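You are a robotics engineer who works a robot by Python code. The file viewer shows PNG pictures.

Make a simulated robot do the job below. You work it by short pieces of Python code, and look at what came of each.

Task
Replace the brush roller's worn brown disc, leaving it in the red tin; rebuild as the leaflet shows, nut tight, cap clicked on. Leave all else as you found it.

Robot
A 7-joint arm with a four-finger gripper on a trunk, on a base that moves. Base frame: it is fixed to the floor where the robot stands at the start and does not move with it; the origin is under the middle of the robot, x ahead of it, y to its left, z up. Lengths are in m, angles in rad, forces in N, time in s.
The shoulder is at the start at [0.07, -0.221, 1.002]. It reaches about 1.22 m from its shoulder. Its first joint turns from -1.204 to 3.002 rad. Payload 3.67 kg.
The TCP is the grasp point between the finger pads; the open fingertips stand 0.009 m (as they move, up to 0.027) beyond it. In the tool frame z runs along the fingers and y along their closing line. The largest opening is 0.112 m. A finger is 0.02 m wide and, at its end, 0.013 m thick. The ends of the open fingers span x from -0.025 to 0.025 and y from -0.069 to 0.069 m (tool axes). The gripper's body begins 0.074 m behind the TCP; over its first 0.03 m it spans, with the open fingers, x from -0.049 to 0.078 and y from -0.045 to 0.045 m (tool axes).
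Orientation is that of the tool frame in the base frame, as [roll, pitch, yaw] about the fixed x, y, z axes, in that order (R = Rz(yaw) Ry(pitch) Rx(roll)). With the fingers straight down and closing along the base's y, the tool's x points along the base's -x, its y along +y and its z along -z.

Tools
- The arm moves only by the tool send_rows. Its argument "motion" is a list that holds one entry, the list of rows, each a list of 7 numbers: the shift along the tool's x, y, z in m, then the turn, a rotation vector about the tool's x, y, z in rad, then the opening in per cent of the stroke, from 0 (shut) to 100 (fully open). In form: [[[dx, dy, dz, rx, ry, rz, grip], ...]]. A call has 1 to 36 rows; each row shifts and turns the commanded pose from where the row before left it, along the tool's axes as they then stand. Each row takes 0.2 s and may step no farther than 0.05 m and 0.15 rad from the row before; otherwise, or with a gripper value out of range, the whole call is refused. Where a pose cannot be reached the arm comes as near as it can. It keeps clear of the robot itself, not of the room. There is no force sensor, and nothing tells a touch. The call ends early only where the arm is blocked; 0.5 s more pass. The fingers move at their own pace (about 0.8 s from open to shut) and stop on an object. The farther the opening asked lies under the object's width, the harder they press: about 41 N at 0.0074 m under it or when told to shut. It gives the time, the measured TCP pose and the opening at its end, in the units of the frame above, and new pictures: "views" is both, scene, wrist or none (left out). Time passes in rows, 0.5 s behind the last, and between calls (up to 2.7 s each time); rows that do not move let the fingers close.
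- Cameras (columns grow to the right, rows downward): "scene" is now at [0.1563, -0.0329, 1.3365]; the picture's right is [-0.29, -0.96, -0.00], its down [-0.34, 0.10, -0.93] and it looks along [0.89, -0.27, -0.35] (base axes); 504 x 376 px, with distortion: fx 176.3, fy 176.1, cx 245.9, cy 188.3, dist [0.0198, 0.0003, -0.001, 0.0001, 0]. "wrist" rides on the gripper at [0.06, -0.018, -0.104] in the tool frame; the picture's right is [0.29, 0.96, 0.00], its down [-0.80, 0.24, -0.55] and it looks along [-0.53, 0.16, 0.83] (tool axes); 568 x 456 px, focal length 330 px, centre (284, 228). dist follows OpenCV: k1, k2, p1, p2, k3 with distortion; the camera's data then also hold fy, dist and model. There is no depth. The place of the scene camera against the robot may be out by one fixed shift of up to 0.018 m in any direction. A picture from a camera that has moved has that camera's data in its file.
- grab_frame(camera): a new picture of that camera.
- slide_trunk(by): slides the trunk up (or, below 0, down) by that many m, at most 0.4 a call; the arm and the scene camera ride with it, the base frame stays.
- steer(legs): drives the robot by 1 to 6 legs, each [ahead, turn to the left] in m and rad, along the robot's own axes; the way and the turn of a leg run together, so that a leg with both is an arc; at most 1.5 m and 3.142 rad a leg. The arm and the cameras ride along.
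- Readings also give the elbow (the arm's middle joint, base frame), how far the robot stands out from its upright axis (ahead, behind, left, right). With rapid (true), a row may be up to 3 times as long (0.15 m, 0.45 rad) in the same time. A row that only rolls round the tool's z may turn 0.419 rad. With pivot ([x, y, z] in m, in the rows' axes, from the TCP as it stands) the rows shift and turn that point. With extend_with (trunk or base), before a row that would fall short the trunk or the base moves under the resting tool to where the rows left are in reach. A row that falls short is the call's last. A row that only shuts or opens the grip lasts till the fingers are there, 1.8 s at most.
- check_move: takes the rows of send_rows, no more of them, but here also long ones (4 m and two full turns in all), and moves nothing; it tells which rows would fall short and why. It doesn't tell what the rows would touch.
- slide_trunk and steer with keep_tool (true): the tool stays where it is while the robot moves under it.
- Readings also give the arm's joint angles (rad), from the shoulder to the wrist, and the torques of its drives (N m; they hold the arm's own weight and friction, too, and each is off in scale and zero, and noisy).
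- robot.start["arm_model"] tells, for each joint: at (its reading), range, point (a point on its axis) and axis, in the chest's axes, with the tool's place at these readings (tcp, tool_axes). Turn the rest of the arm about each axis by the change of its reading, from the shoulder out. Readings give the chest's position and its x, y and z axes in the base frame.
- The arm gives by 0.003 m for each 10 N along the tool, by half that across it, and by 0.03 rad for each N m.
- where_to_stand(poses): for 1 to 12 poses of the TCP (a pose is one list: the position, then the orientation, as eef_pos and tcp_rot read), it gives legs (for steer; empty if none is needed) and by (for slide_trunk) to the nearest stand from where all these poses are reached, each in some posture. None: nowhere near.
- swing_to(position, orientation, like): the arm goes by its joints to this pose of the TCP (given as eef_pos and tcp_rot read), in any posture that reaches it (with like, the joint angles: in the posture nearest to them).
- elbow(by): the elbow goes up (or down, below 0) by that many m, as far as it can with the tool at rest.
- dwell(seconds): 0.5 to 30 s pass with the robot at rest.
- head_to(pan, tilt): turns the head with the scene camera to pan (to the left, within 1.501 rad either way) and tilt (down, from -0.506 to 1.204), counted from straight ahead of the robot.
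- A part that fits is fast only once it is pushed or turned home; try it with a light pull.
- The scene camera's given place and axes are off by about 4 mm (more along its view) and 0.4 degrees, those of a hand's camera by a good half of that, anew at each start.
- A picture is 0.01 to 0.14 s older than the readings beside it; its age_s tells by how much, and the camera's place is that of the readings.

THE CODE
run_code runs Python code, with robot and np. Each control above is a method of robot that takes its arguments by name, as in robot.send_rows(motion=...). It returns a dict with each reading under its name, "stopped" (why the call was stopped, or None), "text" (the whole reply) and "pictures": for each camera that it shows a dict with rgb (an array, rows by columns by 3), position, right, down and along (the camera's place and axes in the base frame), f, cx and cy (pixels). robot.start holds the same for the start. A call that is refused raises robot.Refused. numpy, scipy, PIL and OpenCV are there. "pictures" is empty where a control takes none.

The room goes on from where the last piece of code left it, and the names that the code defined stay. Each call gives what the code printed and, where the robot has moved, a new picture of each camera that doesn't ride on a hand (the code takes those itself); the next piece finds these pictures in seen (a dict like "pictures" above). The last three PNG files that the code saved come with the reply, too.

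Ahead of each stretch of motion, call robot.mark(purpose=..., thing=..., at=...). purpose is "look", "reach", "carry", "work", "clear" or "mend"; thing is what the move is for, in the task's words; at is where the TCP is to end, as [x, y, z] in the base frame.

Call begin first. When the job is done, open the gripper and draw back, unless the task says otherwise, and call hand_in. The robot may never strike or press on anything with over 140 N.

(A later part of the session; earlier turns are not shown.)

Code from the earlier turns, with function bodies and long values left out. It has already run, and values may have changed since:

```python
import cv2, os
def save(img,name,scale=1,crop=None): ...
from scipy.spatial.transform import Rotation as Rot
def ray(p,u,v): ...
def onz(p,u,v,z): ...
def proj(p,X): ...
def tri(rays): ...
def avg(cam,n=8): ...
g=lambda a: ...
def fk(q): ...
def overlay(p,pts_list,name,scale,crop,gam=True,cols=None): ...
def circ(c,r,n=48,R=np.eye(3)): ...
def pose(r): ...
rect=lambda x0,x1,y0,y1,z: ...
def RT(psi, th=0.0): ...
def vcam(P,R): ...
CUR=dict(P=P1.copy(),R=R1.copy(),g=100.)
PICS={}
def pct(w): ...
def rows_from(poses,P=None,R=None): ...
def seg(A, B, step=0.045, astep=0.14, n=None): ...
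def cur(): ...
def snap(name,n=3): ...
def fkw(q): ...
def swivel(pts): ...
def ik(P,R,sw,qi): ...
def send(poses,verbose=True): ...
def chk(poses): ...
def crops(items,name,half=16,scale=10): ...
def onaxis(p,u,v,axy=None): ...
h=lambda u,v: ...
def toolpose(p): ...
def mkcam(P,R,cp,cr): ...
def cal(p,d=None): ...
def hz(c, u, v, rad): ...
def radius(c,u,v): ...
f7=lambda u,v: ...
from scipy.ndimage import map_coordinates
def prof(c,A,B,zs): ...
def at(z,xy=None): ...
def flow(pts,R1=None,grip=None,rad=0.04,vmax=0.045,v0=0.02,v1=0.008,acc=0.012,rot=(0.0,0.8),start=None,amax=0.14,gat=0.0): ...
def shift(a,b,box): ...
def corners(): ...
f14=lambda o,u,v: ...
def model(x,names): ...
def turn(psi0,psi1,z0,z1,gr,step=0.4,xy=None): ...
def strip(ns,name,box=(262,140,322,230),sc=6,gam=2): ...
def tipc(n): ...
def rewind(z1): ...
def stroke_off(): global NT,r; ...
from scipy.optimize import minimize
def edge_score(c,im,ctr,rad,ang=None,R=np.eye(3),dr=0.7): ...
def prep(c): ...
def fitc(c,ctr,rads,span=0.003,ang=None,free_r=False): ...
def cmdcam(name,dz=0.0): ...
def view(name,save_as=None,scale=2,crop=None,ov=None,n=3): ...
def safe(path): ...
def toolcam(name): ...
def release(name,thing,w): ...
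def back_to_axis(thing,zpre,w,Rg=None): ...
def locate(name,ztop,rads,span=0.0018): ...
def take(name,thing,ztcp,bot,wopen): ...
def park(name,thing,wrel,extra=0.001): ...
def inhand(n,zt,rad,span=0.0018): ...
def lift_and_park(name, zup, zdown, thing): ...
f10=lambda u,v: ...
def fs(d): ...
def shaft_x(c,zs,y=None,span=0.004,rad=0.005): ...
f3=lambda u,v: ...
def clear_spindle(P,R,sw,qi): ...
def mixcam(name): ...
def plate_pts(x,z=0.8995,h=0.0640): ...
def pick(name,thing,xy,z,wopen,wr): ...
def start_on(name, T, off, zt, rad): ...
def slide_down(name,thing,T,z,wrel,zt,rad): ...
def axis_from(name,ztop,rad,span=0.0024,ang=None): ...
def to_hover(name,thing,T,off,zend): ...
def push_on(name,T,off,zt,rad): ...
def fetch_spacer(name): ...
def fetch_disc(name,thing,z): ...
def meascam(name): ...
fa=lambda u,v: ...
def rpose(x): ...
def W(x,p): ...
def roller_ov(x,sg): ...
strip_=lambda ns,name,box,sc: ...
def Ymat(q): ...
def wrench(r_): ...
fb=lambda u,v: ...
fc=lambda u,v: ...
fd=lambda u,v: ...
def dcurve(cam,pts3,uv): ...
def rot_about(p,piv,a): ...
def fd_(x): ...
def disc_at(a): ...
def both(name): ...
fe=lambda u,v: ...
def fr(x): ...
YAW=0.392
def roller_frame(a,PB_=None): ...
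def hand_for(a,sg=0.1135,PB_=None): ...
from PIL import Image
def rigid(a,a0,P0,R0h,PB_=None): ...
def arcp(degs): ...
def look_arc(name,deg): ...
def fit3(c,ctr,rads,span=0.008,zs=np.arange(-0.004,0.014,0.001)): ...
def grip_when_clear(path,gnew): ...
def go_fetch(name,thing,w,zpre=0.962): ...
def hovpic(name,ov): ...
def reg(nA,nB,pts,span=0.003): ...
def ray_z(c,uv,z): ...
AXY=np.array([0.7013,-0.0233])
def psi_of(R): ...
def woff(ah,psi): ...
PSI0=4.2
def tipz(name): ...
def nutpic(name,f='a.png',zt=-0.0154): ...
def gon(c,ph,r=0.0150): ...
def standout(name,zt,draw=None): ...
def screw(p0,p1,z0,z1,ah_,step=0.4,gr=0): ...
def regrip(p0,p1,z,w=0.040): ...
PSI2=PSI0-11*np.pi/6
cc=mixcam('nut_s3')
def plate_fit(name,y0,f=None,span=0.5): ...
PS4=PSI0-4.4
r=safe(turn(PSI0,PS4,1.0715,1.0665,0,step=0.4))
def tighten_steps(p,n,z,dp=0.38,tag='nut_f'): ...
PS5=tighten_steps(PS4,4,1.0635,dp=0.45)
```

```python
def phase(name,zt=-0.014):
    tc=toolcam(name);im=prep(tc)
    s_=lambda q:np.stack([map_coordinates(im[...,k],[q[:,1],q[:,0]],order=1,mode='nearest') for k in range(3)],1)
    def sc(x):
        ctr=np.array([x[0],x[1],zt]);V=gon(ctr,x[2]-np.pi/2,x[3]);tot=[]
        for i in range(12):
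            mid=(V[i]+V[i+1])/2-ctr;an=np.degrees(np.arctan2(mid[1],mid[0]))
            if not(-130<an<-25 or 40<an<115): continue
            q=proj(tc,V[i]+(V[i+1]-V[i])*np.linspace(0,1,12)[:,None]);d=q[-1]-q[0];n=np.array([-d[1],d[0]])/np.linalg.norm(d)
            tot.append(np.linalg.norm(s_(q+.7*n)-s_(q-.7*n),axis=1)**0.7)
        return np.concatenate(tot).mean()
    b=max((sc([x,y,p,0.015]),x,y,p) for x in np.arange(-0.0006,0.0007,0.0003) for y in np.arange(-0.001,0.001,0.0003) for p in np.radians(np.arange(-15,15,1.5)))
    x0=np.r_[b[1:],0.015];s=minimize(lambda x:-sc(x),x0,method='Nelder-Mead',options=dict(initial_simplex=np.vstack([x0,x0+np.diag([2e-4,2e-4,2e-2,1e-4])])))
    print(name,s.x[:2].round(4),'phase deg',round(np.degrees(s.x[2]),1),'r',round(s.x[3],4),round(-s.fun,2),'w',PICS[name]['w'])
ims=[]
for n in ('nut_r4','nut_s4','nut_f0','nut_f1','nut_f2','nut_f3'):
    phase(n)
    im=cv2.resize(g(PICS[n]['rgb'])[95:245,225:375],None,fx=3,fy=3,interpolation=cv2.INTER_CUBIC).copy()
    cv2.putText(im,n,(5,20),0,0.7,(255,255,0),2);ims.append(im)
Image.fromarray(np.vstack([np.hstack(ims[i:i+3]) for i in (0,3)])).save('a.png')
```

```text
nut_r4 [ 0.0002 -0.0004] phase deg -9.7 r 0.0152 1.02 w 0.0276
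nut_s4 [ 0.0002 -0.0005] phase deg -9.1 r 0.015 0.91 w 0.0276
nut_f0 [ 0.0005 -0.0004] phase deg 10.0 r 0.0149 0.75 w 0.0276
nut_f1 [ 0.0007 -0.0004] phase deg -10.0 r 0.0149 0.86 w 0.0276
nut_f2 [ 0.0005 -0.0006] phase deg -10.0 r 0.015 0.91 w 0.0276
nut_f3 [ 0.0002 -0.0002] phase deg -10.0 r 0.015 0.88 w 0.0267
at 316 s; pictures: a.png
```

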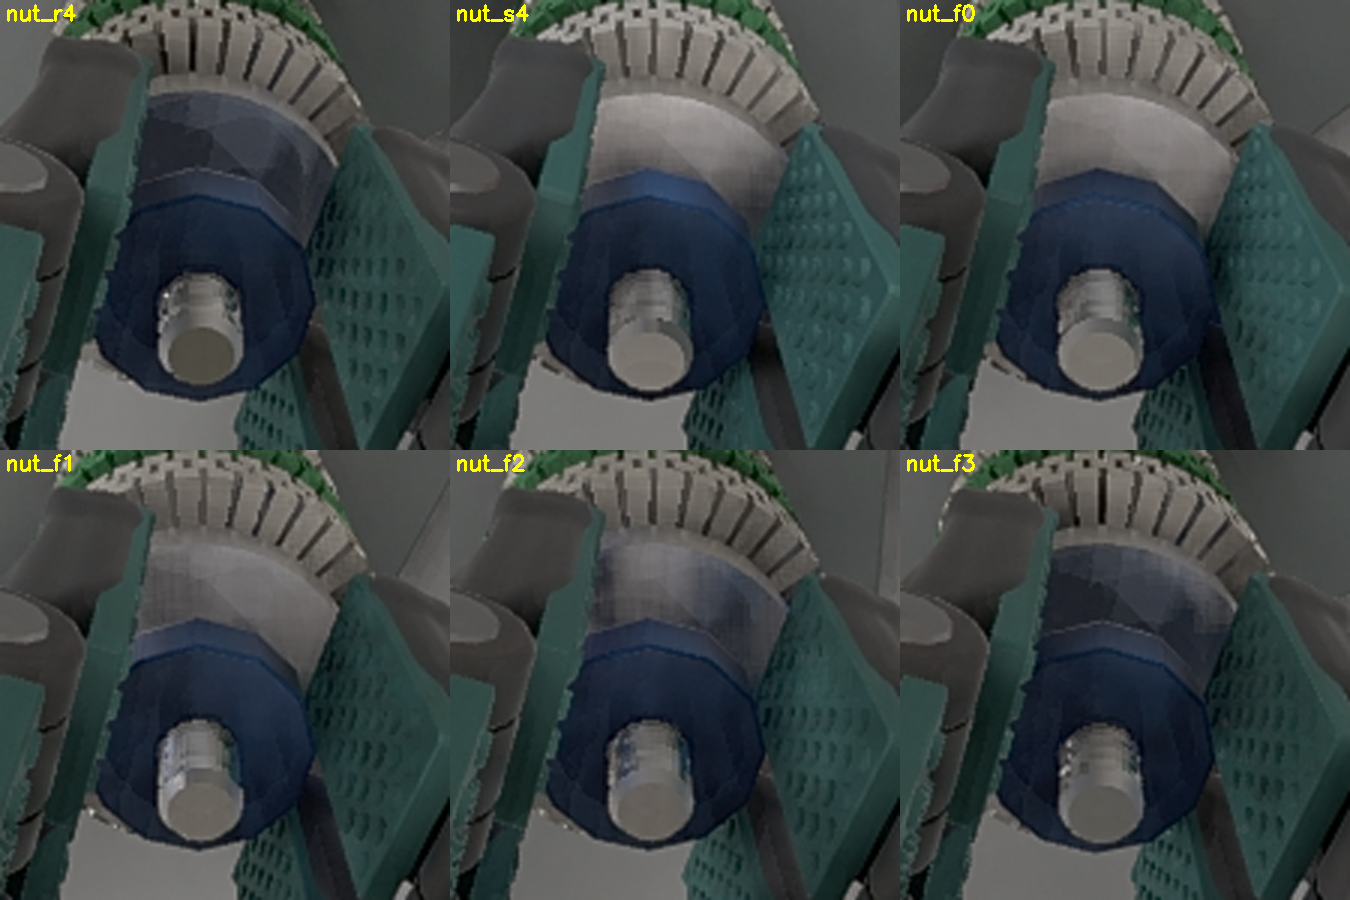

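```python
robot.mark(purpose='work',thing='nut',at=at(1.0635).tolist())
r=send([(at(1.0705),CUR['R'],0)],verbose=False)
PS6=PS5+np.pi
r=regrip(PS5,PS6,1.0712);print(wrench(r));view('nut_r5',n=3);standout('nut_r5',-0.0145)
assert 0.024<r['grip_width']<0.029
r=send([(at(1.067),CUR['R'],0),(at(1.0635),CUR['R'],0)],verbose=False)
PS7=tighten_steps(PS6,5,1.0630,dp=0.35,tag='nut_h')
```

```text
t 320.0 cmd [ 0.7013 -0.0233  1.0712] err mm [-1.5 -0.5 -0.5] rot mrad [3. 2. 3.] w 0.0264 q [ 2.52  0.94  0.57  2.09 -1.18 -1.21  0.11] tq [ 29.4 -19.3  13.9  -6.5  -0.   -0.2   0.3]
(array([-1.5,  0.5, -1. ,  0.6, -0. , -0.3, -0. ]), array([ 0.6,  0.9,  2. ,  0.1,  0.1, -0. ]))
nut_r5 nut [-0.0001  0.0003] 0.98 stand-out mm 14.7 dx -0.0 score 0.72
t 321.4 cmd [ 0.7013 -0.0233  1.063 ] err mm [-1.7 -0.5  7.5] rot mrad [ 4. -3.  3.] w 0.0264 q [ 2.55  0.91  0.53  2.09 -1.16 -1.18  0.45] tq [ 18.3 -18.8   7.9  -2.8   0.5   0.5   0.2]
nut_h0 nut [-0.0001  0.0001] 0.95 stand-out mm 14.6 dx -0.0 score 0.86
nut_h0 plate [ 0.7015 -0.0249] yaw deg 21.4 score 0.27
  psi 0.79 wrench [-0.4 -5.8 21.3  0.7 -0.5 -0.1] yaw lag mrad 3
t 322.1 cmd [ 0.7013 -0.0233  1.063 ] err mm [-1.7 -0.4  7.4] rot mrad [ 3. -4.  8.] w 0.0264 q [ 2.57  0.88  0.49  2.09 -1.14 -1.14  0.78] tq [ 19.1 -18.    7.6  -3.5   0.4   0.7   0.4]
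nut_h1 nut [-0.0001  0.0001] 0.88 stand-out mm 14.7 dx -0.0 score 0.83
nut_h1 plate [ 0.701  -0.0248] yaw deg 19.6 score 0.25
  psi 0.44 wrench [-0.5 -3.8 20.9  0.1 -0.3  0.1] yaw lag mrad 8
t 322.8 cmd [ 0.7013 -0.0233  1.063 ] err mm [-1.8 -0.4  7.4] rot mrad [-0. -4.  9.] w 0.0264 q [ 2.6   0.85  0.44  2.09 -1.11 -1.11  1.11] tq [ 18.6 -18.1   6.9  -3.7   0.5   0.5   0.3]
nut_h2 nut [-0.0001  0.0001] 0.84 stand-out mm 14.8 dx -0.0 score 0.83
nut_h2 plate [ 0.6994 -0.0247] yaw deg 20.7 score 0.22
  psi 0.09 wrench [-1.6 -4.4 21.7  0.4 -0.7  0. ] yaw lag mrad 9
t 323.5 cmd [ 0.7013 -0.0233  1.063 ] err mm [-1.8 -0.3  7.3] rot mrad [ 0. -5.  8.] w 0.0264 q [ 2.63  0.81  0.39  2.09 -1.08 -1.07  1.44] tq [ 18.9 -16.4   7.1  -2.8   0.7   0.7   0.5]
nut_h3 nut [-0.0001  0.    ] 0.76 stand-out mm 15.0 dx -0.0 score 0.78
nut_h3 plate [ 0.7013 -0.022 ] yaw deg 20.8 score 0.26
  psi -0.26 wrench [ 1.7 -2.4 21.3 -0.3 -0.   0.2] yaw lag mrad 8
t 324.2 cmd [ 0.7013 -0.0233  1.063 ] err mm [-1.8 -0.2  7.2] rot mrad [-2. -4. 13.] w 0.0264 q [ 2.65  0.76  0.34  2.09 -1.03 -1.02  1.75] tq [ 21.  -16.4   7.3  -3.6   0.5   0.9   0.4]
nut_h4 nut [-0. -0.] 0.67 stand-out mm 15.2 dx -0.0 score 0.7
nut_h4 plate [ 0.7015 -0.0221] yaw deg 20.3 score 0.24
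  psi -0.61 wrench [ 2.1 -0.9 18.8 -0.7  0.4  0.1] yaw lag mrad 13
at 324 s; pictures: scene, a.png, b.png
```

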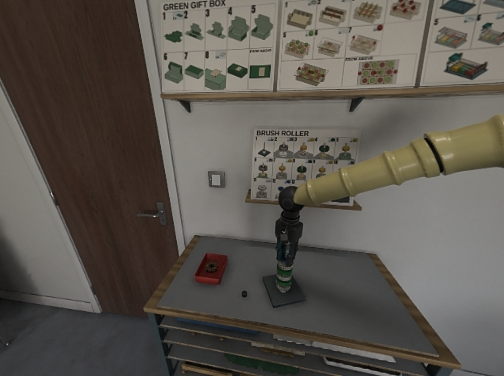

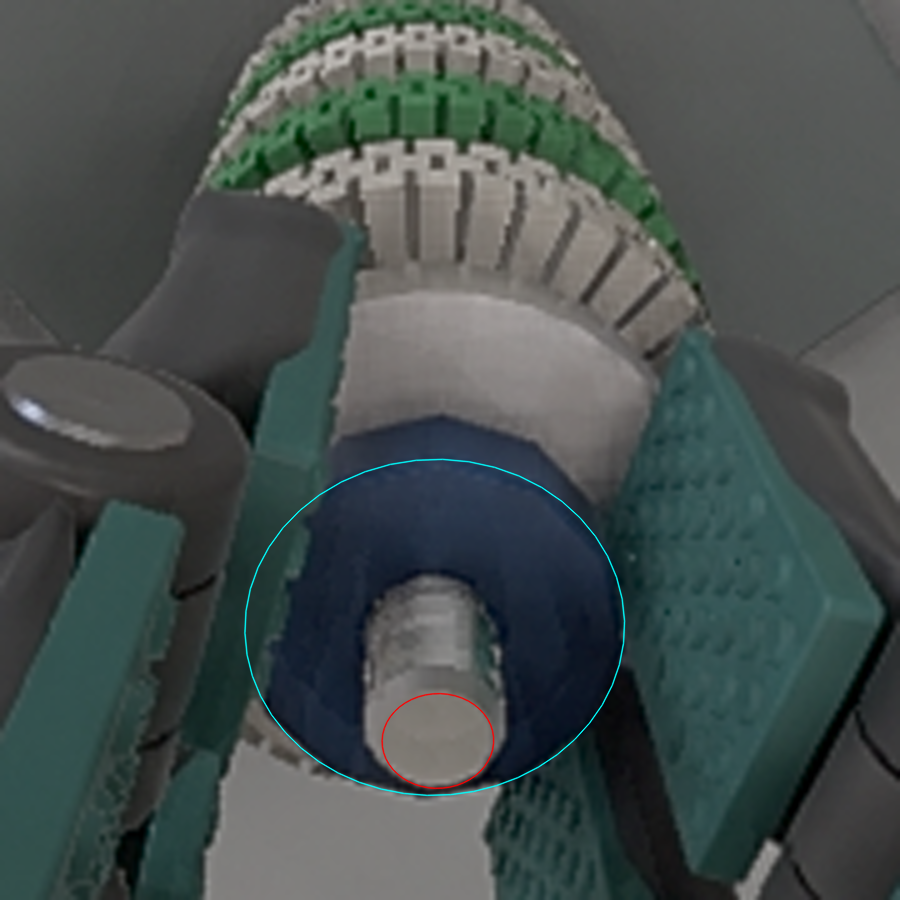

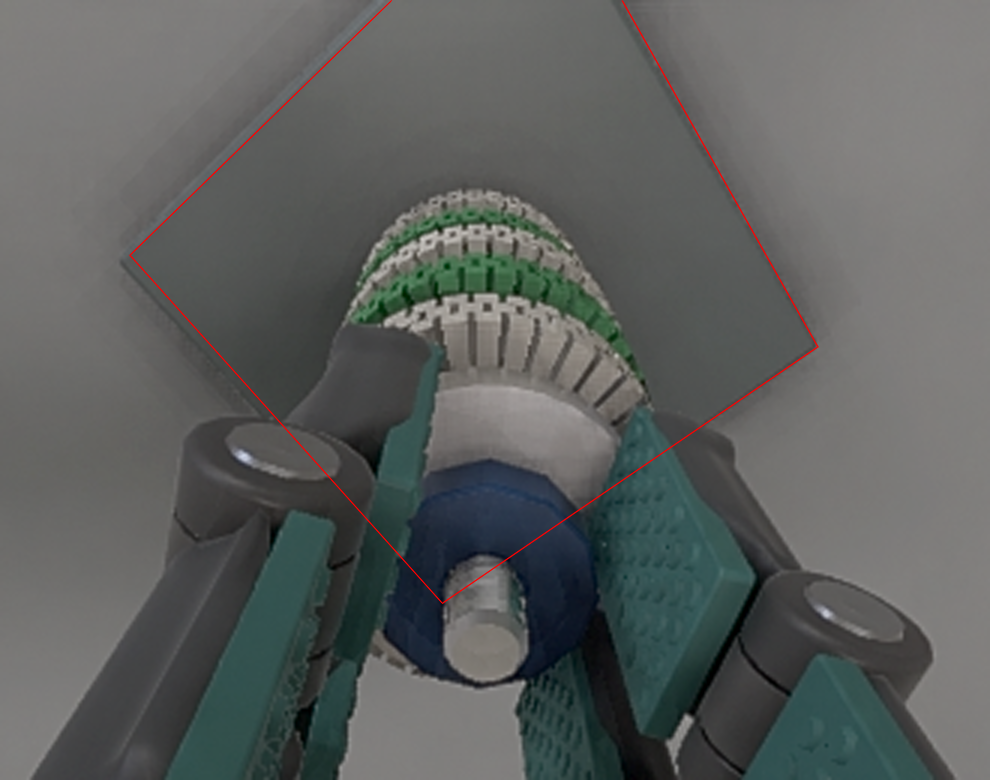

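```python
PS8=tighten_steps(PS7,2,1.0628,dp=0.3,tag='nut_i')
```

```text
t 324.9 cmd [ 0.7013 -0.0233  1.0628] err mm [-1.7 -0.1  7.3] rot mrad [-4. -2. 12.] w 0.0264 q [ 2.67  0.71  0.29  2.09 -0.98 -0.97  2.02] tq [ 18.7 -15.5   7.5  -3.8   0.8   0.8   0.5]
nut_i0 nut [-0.0001 -0.    ] 0.69 stand-out mm 15.1 dx -0.0 score 0.71
nut_i0 plate [ 0.7013 -0.0217] yaw deg 20.1 score 0.24
  psi -0.91 wrench [-0.3 -5.2 21.1  0.2 -0.5  0.2] yaw lag mrad 12
t 325.6 cmd [ 0.7013 -0.0233  1.0628] err mm [-1.7 -0.1  7.3] rot mrad [-2. -1. 10.] w 0.0264 q [ 2.69  0.66  0.25  2.09 -0.93 -0.93  2.28] tq [ 19.  -15.8   5.1  -3.8   0.5   0.9   0.5]
nut_i1 nut [-0.0001  0.    ] 0.82 stand-out mm 15.0 dx -0.0 score 0.69
nut_i1 plate [ 0.7014 -0.0238] yaw deg 21.0 score 0.31
  psi -1.21 wrench [ 0.1 -2.1 22.8 -0.4  0.   0.2] yaw lag mrad 10
at 326 s; pictures: scene, a.png, b.png
```

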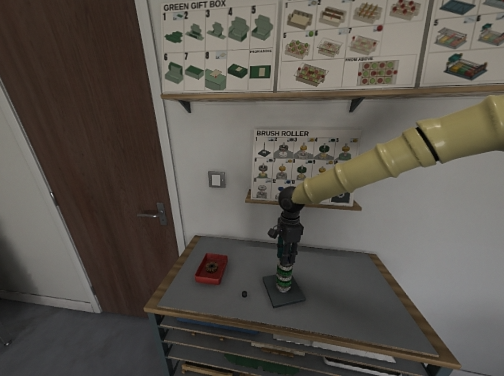

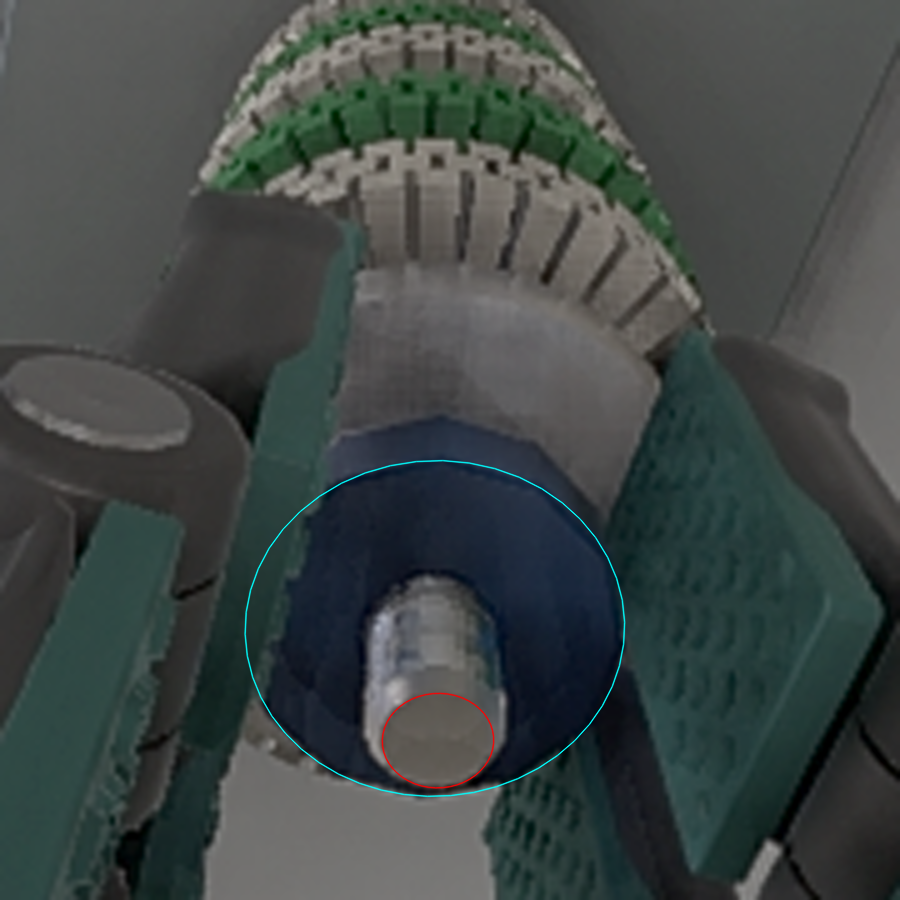

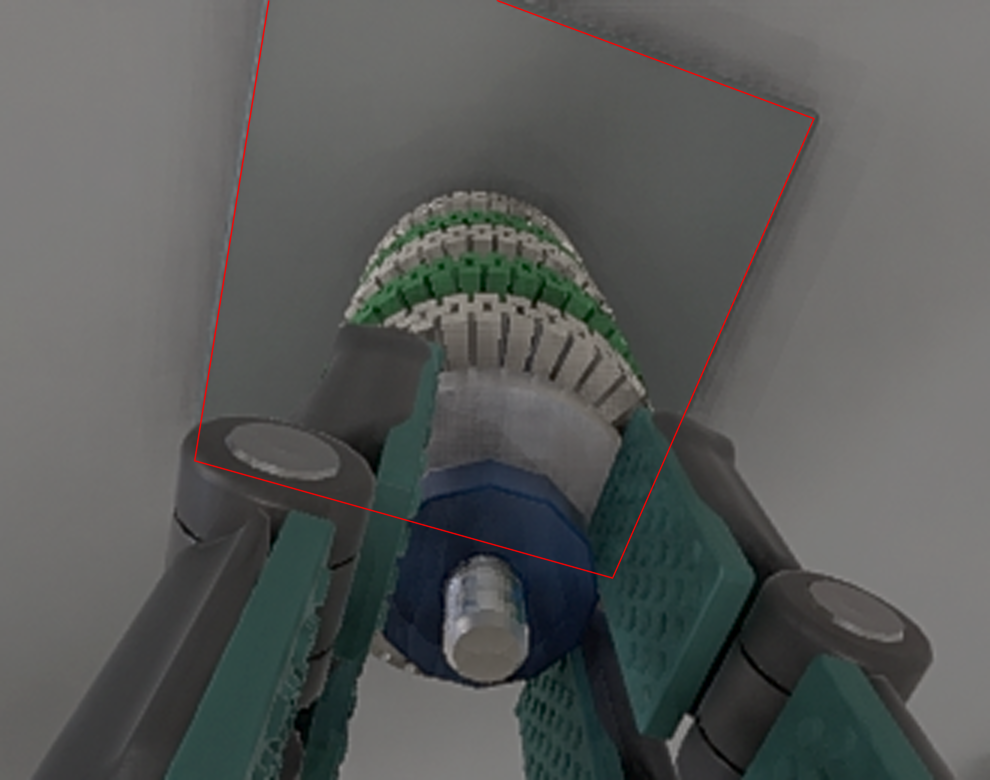

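```python
PS9=tighten_steps(PS8,2,1.0628,dp=0.35,tag='nut_j')
ims=[]
for n in ('nut_r5','nut_h0','nut_h1','nut_h2','nut_h3','nut_h4','nut_i0','nut_i1','nut_j0','nut_j1'):
    if n not in PICS: continue
    im=cv2.resize(g(PICS[n]['rgb'])[55:235,240:350],None,fx=3.5,fy=3.5,interpolation=cv2.INTER_CUBIC).copy()
    cv2.putText(im,n,(5,20),0,0.7,(255,255,0),2);ims.append(im)
while len(ims)<10: ims.append(ims[-1]*0)
Image.fromarray(np.vstack([np.hstack(ims[i:i+5]) for i in (0,5)])).save('c.png')
```

```text
t 326.3 cmd [ 0.7013 -0.0233  1.0628] err mm [-1.6 -0.1  7.2] rot mrad [-1. -2. 16.] w 0.0264 q [ 2.71  0.59  0.19  2.09 -0.86 -0.87  2.56] tq [ 18.7 -13.8   5.8  -4.3   0.6   0.9   0.5]
nut_j0 nut [ 0. -0.] 0.78 stand-out mm 15.2 dx -0.0 score 0.62
nut_j0 plate [ 0.7012 -0.0238] yaw deg 20.9 score 0.38
  psi -1.56 wrench [-0.8 -3.9 22.3 -0.1 -0.2  0.2] yaw lag mrad 16
t 327.0 cmd [ 0.7013 -0.0233  1.0628] err mm [-1.6 -0.1  7.1] rot mrad [ 2. -0. 14.] w 0.0264 q [ 2.73  0.48  0.1   2.09 -0.71 -0.78  2.79] tq [ 19.  -12.3   2.9  -4.2   0.2   0.2   0.6]
nut_j1 nut [ 0. -0.] 0.78 stand-out mm 15.1 dx -0.0 score 0.62
nut_j1 plate [ 0.7009 -0.0235] yaw deg 21.6 score 0.37
  psi -1.91 wrench [ 0.3  0.1 21.9 -0.1  0.2  0.3] yaw lag mrad 14
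at 327 s; pictures: scene, a.png, b.png, c.png
```

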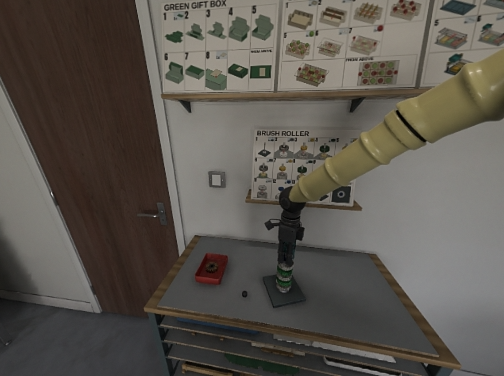

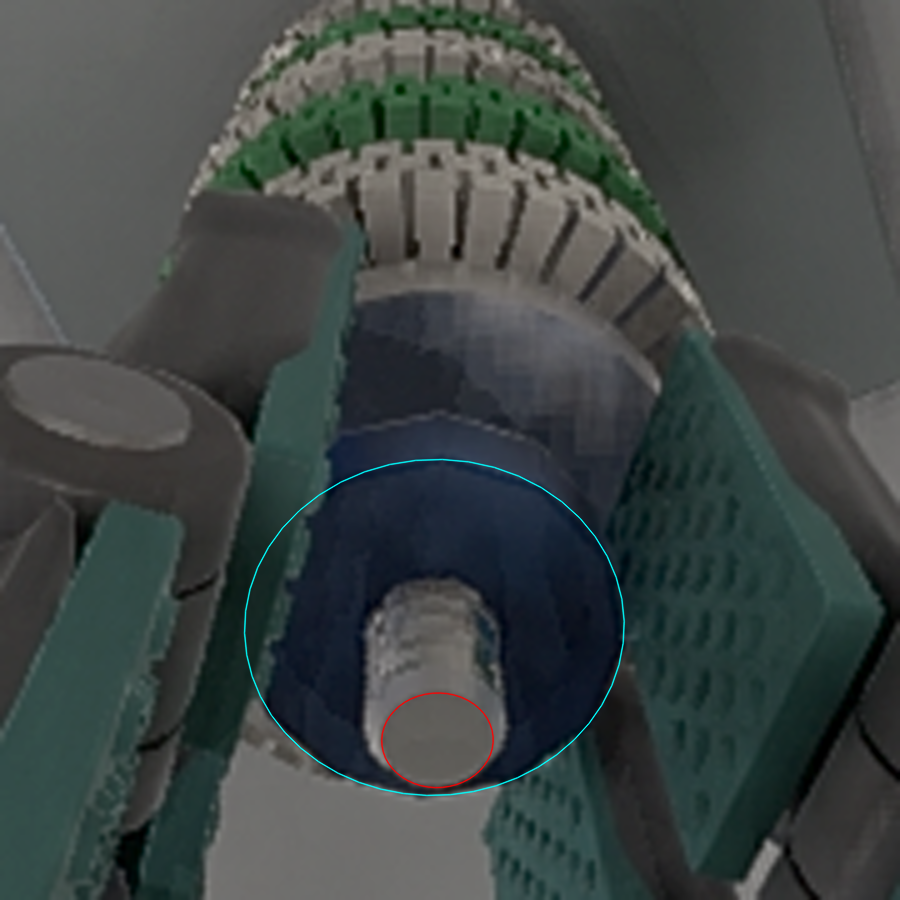

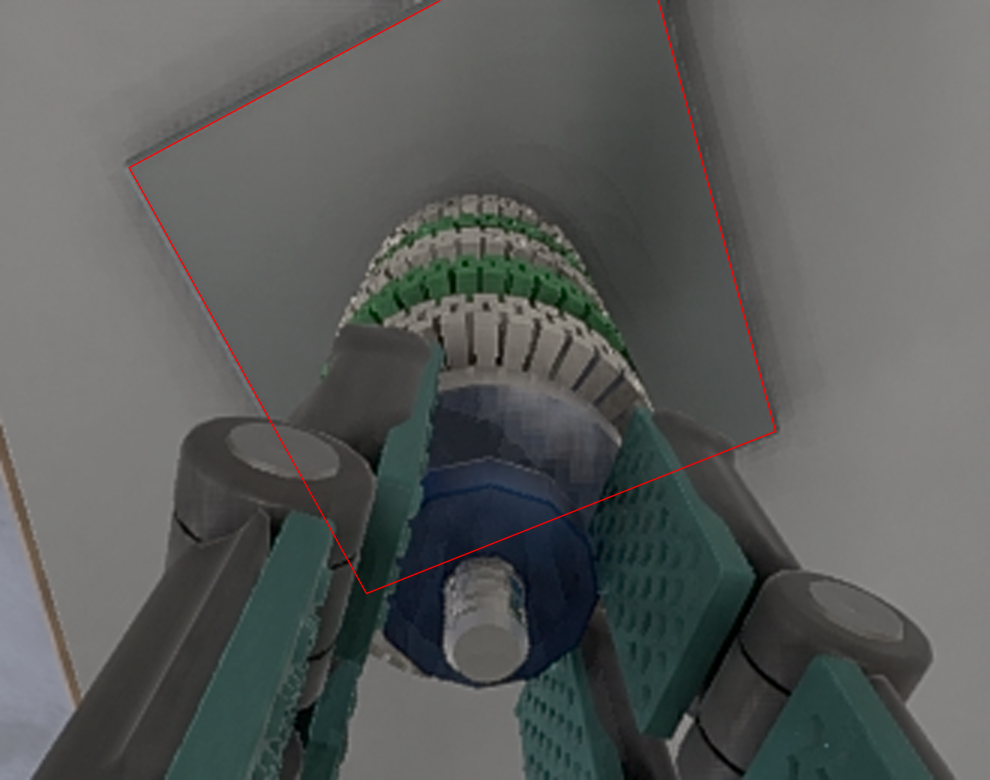

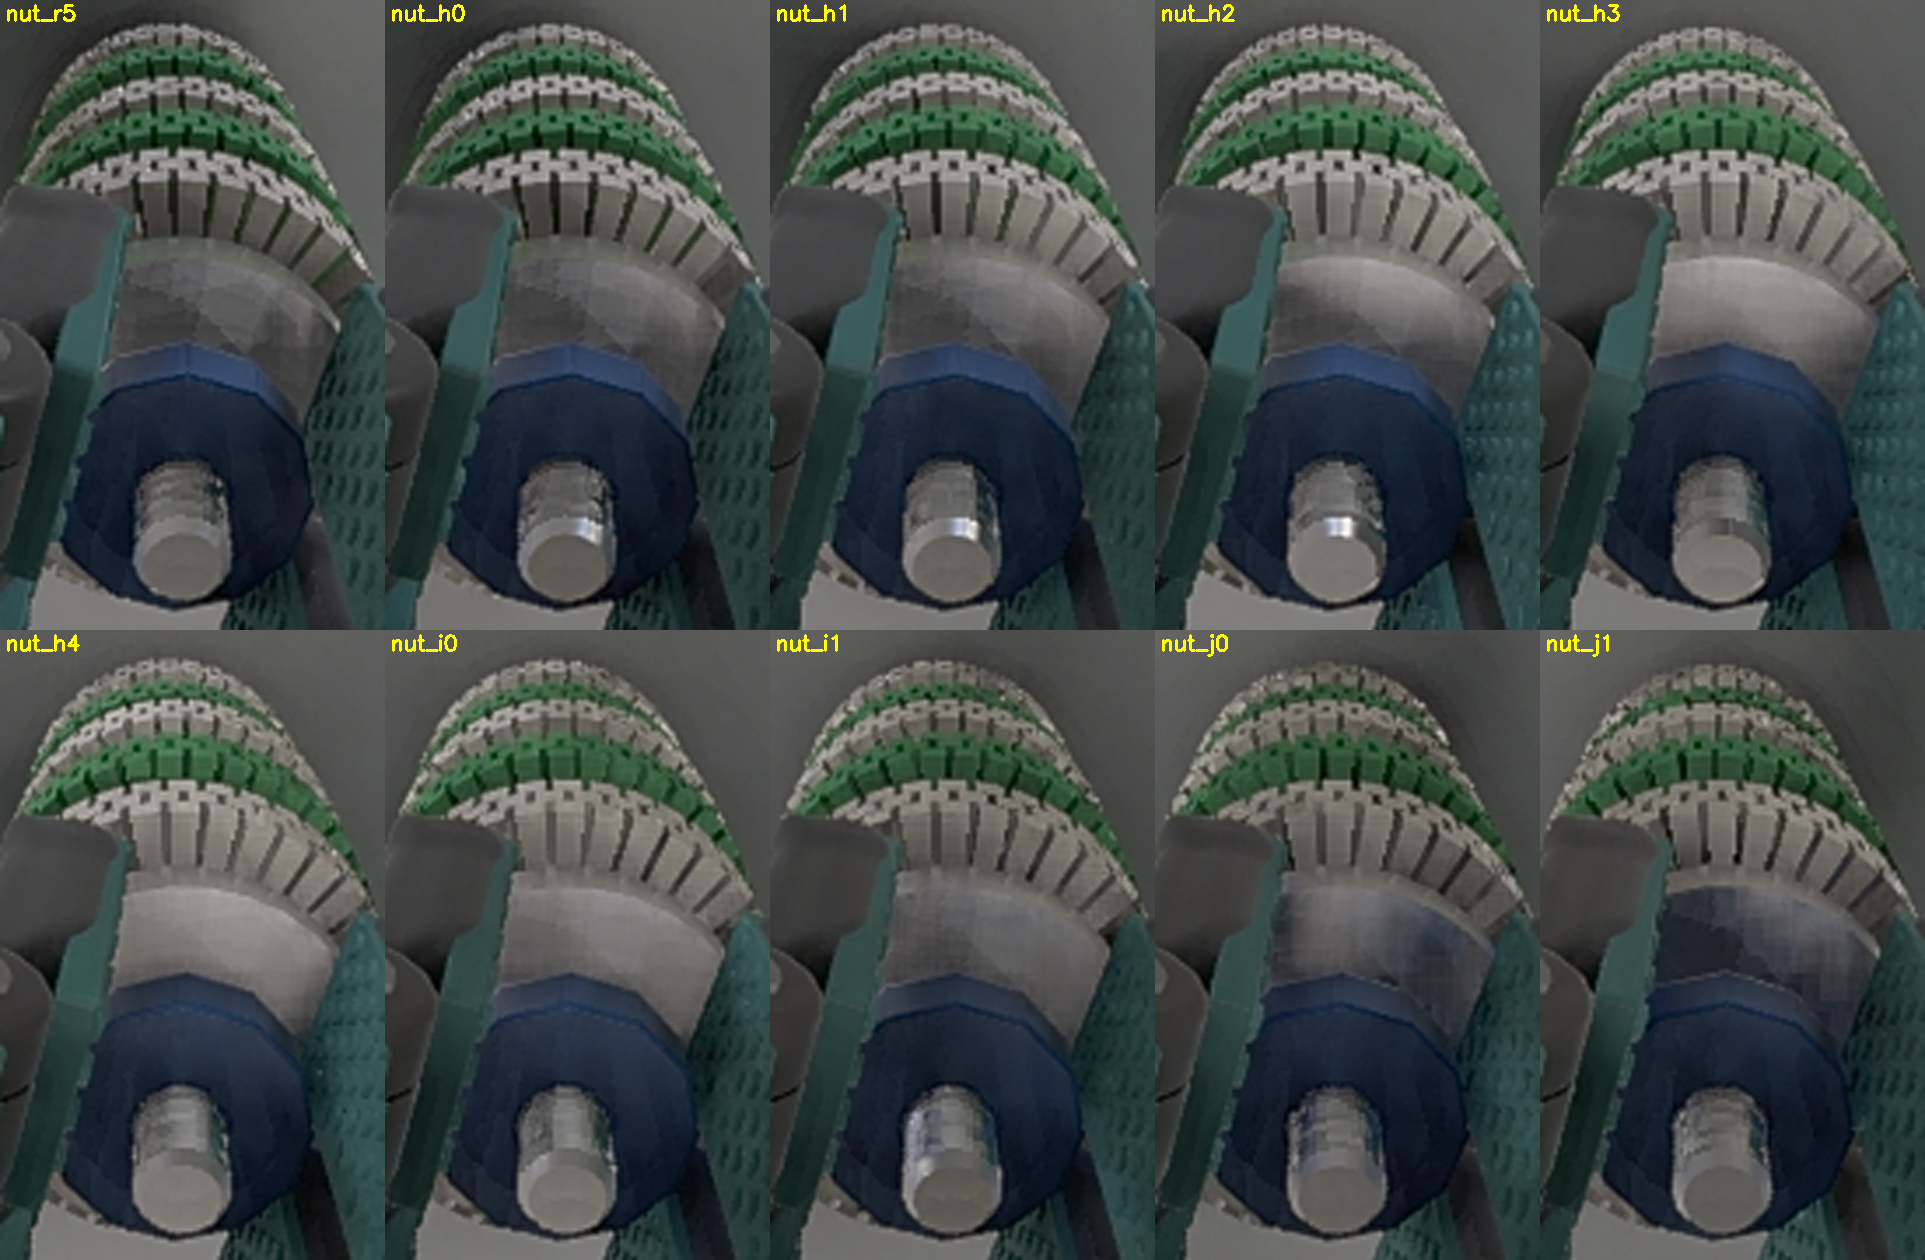

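```python
robot.mark(purpose='work',thing='nut',at=at(1.0635).tolist())
r=send([(at(1.0700),CUR['R'],0)],verbose=False)
PS10=PS9+np.pi
r=regrip(PS9,PS10,1.0712);print(wrench(r));view('nut_r6',n=3);standout('nut_r6',-0.0145)
assert 0.024<r['grip_width']<0.029
r=send([(at(1.067),CUR['R'],0),(at(1.0635),CUR['R'],0)],verbose=False)
def sheet(names,f='c.png'):
    ims=[]
    for n in names:
        if n not in PICS: continue
        im=cv2.resize(g(PICS[n]['rgb'])[55:235,240:350],None,fx=3.5,fy=3.5,interpolation=cv2.INTER_CUBIC).copy()
        cv2.putText(im,n,(5,20),0,0.7,(255,255,0),2);ims.append(im)
    Image.fromarray(np.hstack(ims)).save(f)
PS11=tighten_steps(PS10,4,1.0630,dp=0.3,tag='nut_k')
sheet(['nut_r6']+[f'nut_k{k}' for k in range(4)])
```

```text
t 331.0 cmd [ 0.7013 -0.0233  1.0712] err mm [-1.6 -0.8 -1.2] rot mrad [-0. -1.  4.] w 0.0269 q [ 2.54  0.93  0.56  2.09 -1.18 -1.2   0.01] tq [ 30.4 -20.   14.4  -6.9   0.4   0.    0.5]
(array([-0.4, -0.2, -0.4,  0.4,  0.4, -0.1,  0.2]), array([ 0.6, -0.6,  0.5,  0.1, -0.2,  0.2]))
nut_r6 nut [-0.0002  0.0007] 0.98 stand-out mm 16.3 dx -0.0 score 0.6
t 332.5 cmd [ 0.7013 -0.0233  1.063 ] err mm [-1.7 -0.8  6.9] rot mrad [ 4. -2. 14.] w 0.0269 q [ 2.55  0.91  0.52  2.09 -1.16 -1.17  0.3 ] tq [ 20.6 -18.3   7.3  -3.7   0.    0.6   0.5]
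nut_k0 nut [-0.0002  0.0004] 0.92 stand-out mm 15.1 dx -0.0 score 0.7
nut_k0 plate [ 0.7029 -0.024 ] yaw deg 22.1 score 0.29
  psi 0.93 wrench [ 0.5 -1.5 19.8 -0.1  0.4  0.2] yaw lag mrad 14
t 333.3 cmd [ 0.7013 -0.0233  1.063 ] err mm [-1.9 -0.7  6.9] rot mrad [ 2. -2. 17.] w 0.0269 q [ 2.58  0.88  0.48  2.09 -1.14 -1.14  0.58] tq [ 19.7 -19.    7.1  -3.4   0.3   0.6   0.4]
nut_k1 nut [-0.0002  0.0003] 0.92 stand-out mm 15.1 dx -0.0 score 0.74
nut_k1 plate [ 0.7015 -0.0248] yaw deg 21.7 score 0.27
  psi 0.63 wrench [-0.1 -4.1 20.9  0.4 -0.   0.1] yaw lag mrad 17
t 334.1 cmd [ 0.7013 -0.0233  1.063 ] err mm [-2.  -0.6  6.8] rot mrad [ 3. -4. 14.] w 0.0269 q [ 2.6   0.85  0.44  2.09 -1.11 -1.11  0.86] tq [ 20.3 -18.    6.6  -4.2   0.4   0.5   0.5]
nut_k2 nut [-0.0002  0.0004] 0.85 stand-out mm 15.3 dx -0.0 score 0.7
nut_k2 plate [ 0.7012 -0.0234] yaw deg 21.5 score 0.26
  psi 0.33 wrench [-0.7 -1.5 19.8 -0.1 -0.3  0.2] yaw lag mrad 14
t 334.9 cmd [ 0.7013 -0.0233  1.063 ] err mm [-2.  -0.4  6.7] rot mrad [ 1.  1. 18.] w 0.0269 q [ 2.62  0.82  0.41  2.09 -1.08 -1.08  1.14] tq [ 20.  -18.2   7.8  -4.3   0.4   0.3   0.6]
nut_k3 nut [-0.0001  0.0003] 0.84 stand-out mm 15.3 dx -0.0 score 0.7
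nut_k3 plate [ 0.7014 -0.0218] yaw deg 21.3 score 0.24
  psi 0.03 wrench [-1.1 -5.  19.1  0.8 -0.5  0.3] yaw lag mrad 18
at 335 s; pictures: scene, a.png, b.png, c.png
```

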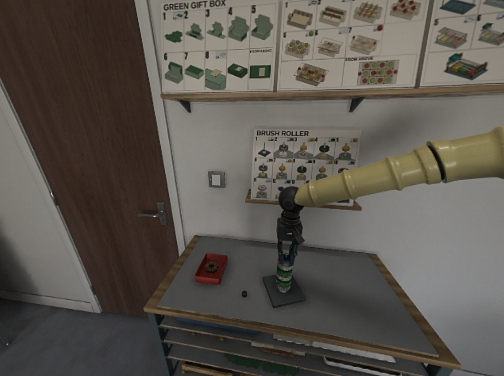

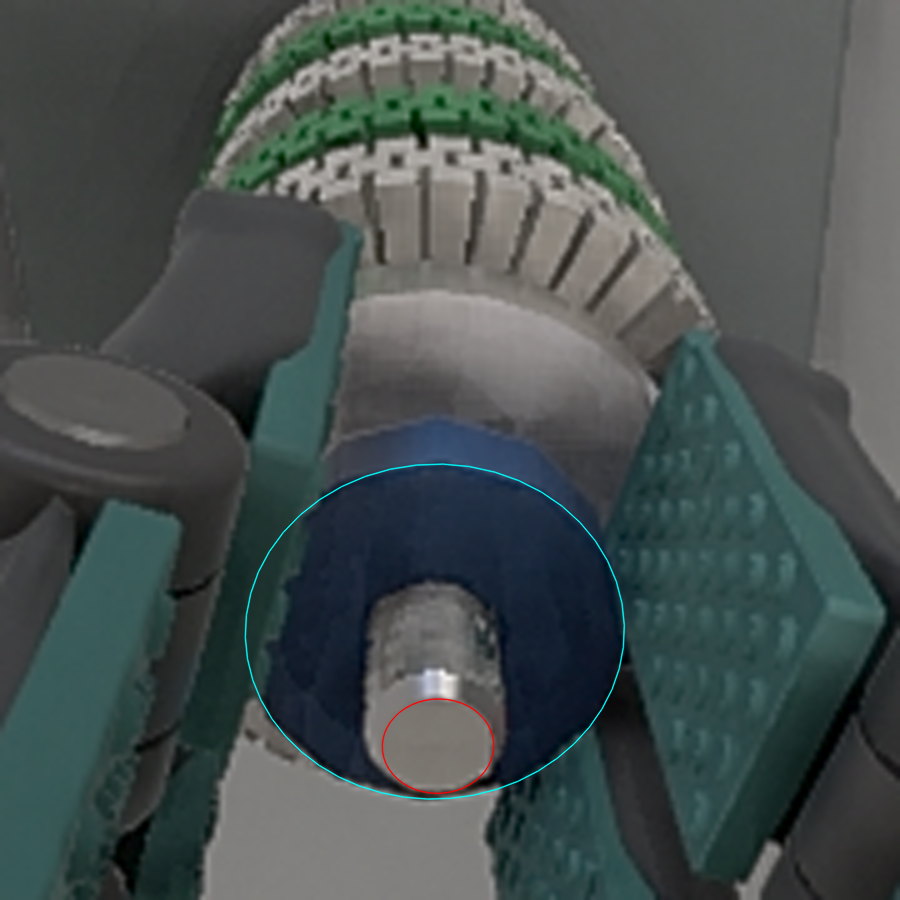

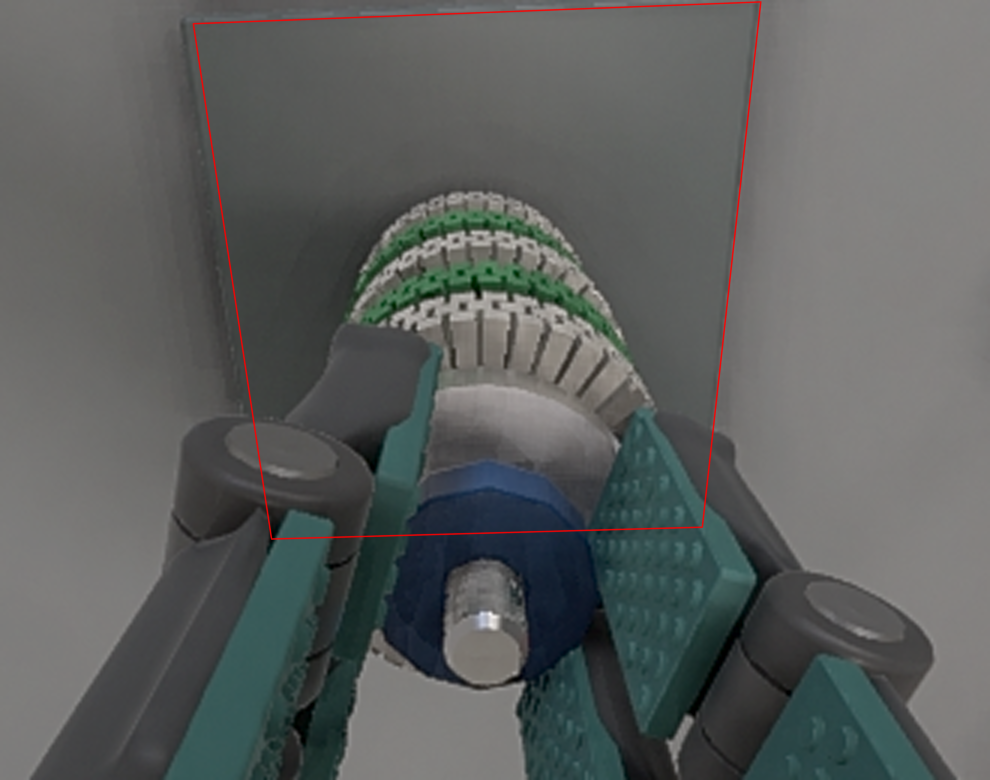

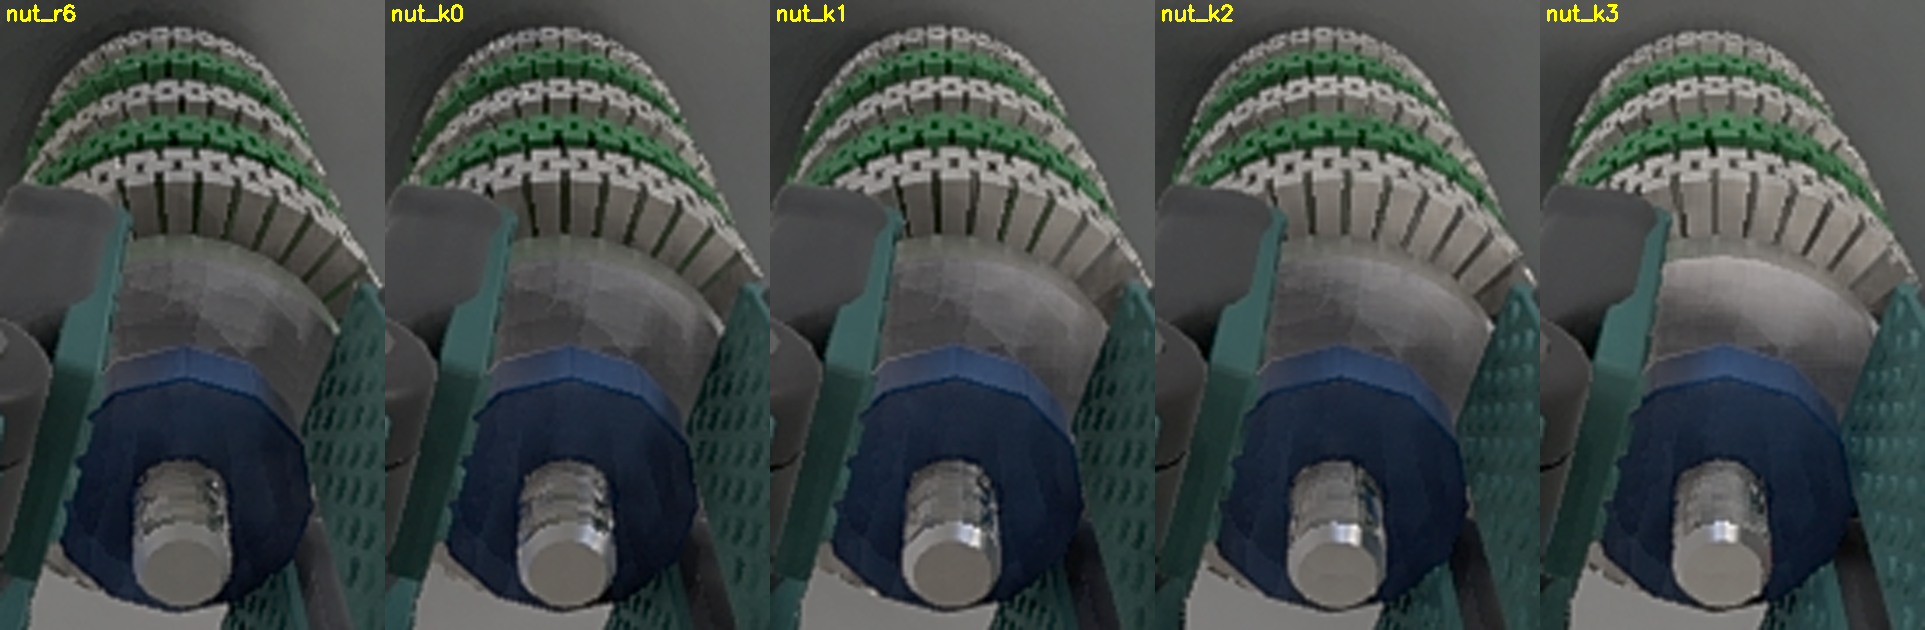

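```python
PS12=tighten_steps(PS11,5,1.0630,dp=0.4,tag='nut_l')
sheet([f'nut_l{k}' for k in range(5)])
```

```text
t 335.7 cmd [ 0.7013 -0.0233  1.063 ] err mm [-2.6  0.5  4.9] rot mrad [ 0. -1. 38.] w 0.0269 q [ 2.65  0.77  0.35  2.09 -1.04 -1.02  1.49] tq [ 21.  -17.2   6.6  -4.6   0.9   0.5   1.3]
nut_l0 nut [-0.0001  0.0001] 0.69 stand-out mm 15.5 dx -0.0 score 0.64
nut_l0 plate [ 0.7002 -0.023 ] yaw deg 21.5 score 0.27
  psi -0.37 wrench [ 0.8 -2.6 18.7  0.   0.   1. ] yaw lag mrad 38
at 336 s; pictures: scene, a.png, b.png, c.png
```

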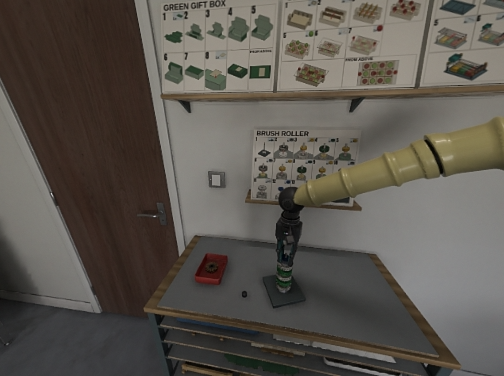

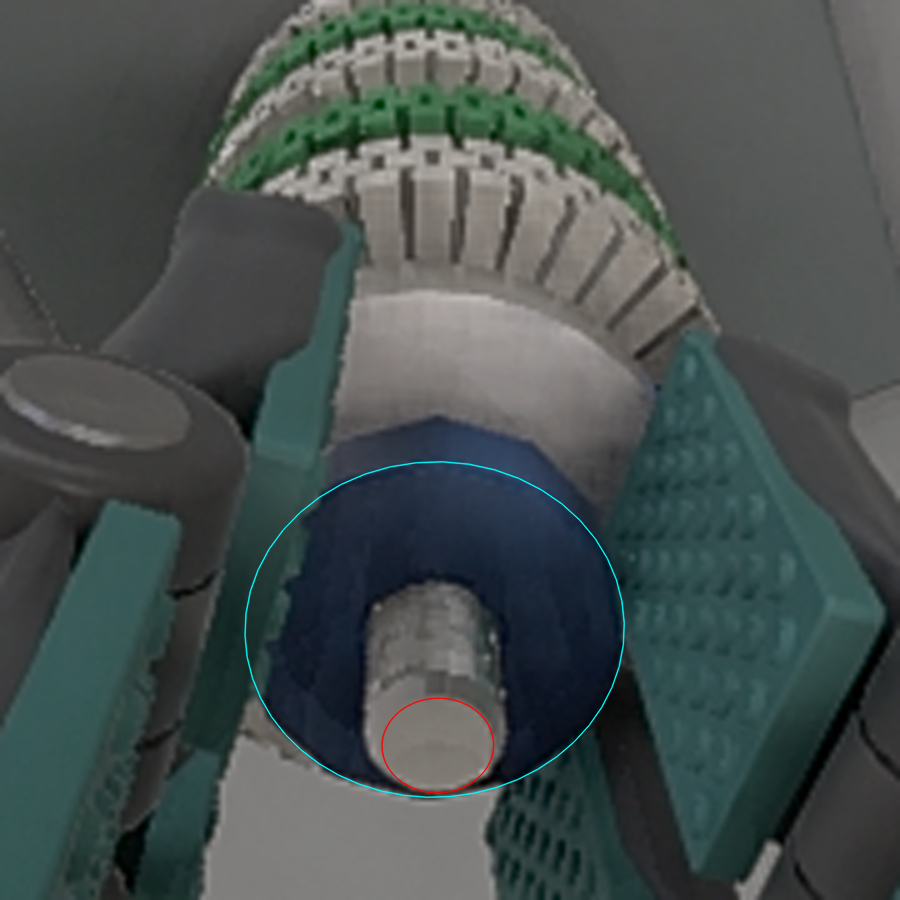

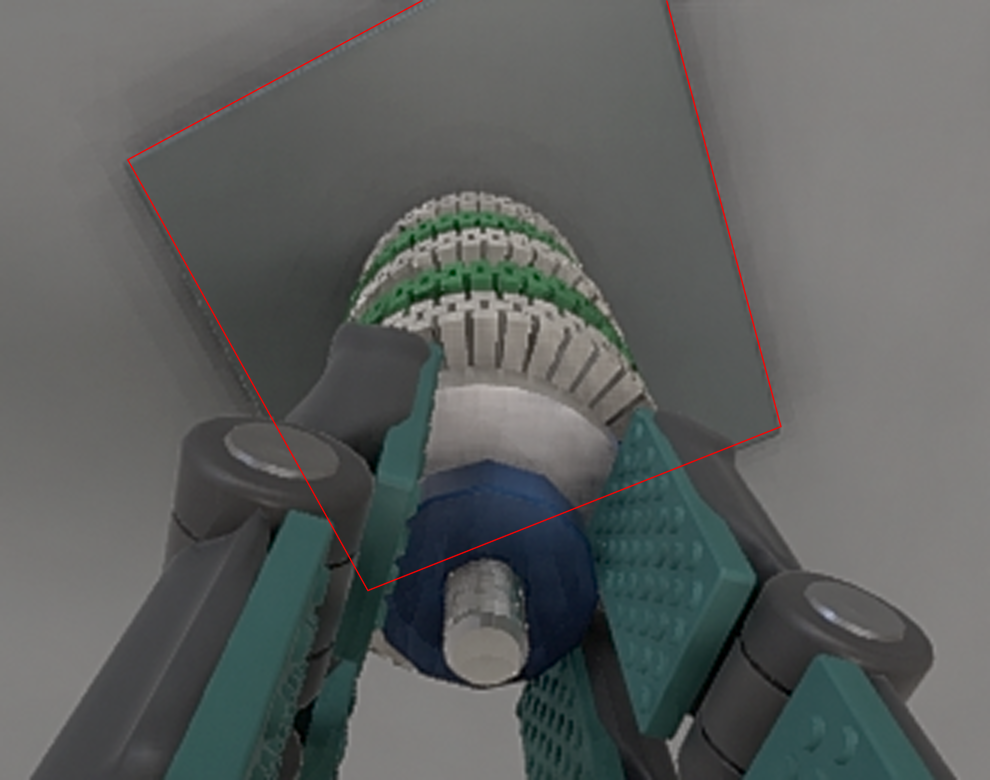

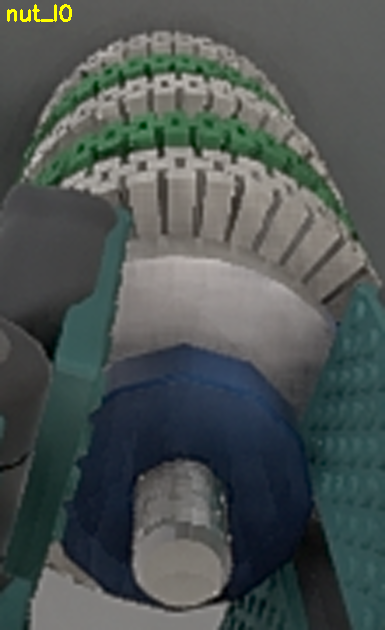

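```python
r=safe(turn(PS12,PS12-0.10,1.0630,1.0630,0,step=0.05));PS13=PS12-0.10
view('nut_m0',n=3);standout('nut_m0',-0.014,'a.png');x=plate_fit('nut_m0',np.radians(22),'b.png');print(wrench(r))
sheet(['nut_k3','nut_l0','nut_m0'])
```

```text
t 336.3 cmd [ 0.7013 -0.0233  1.063 ] err mm [-2.3  0.5  5. ] rot mrad [-1. -1. 60.] w 0.0273 q [ 2.65  0.75  0.34  2.09 -1.03 -1.01  1.56] tq [ 19.5 -15.9   5.5  -4.4   1.3   0.8   2. ]
nut_m0 nut [ 0.     -0.0003] 0.68 stand-out mm 15.5 dx -0.0 score 0.68
nut_m0 plate [ 0.6997 -0.0232] yaw deg 21.1 score 0.25
(array([-11.7,   2.7,  -7. ,   4.3,   1.3,   0.6,   1.7]), array([ 1.4, -2.5, 21.5, -0.2,  0.2,  1.7]))
at 336 s; pictures: scene, a.png, b.png, c.png
```

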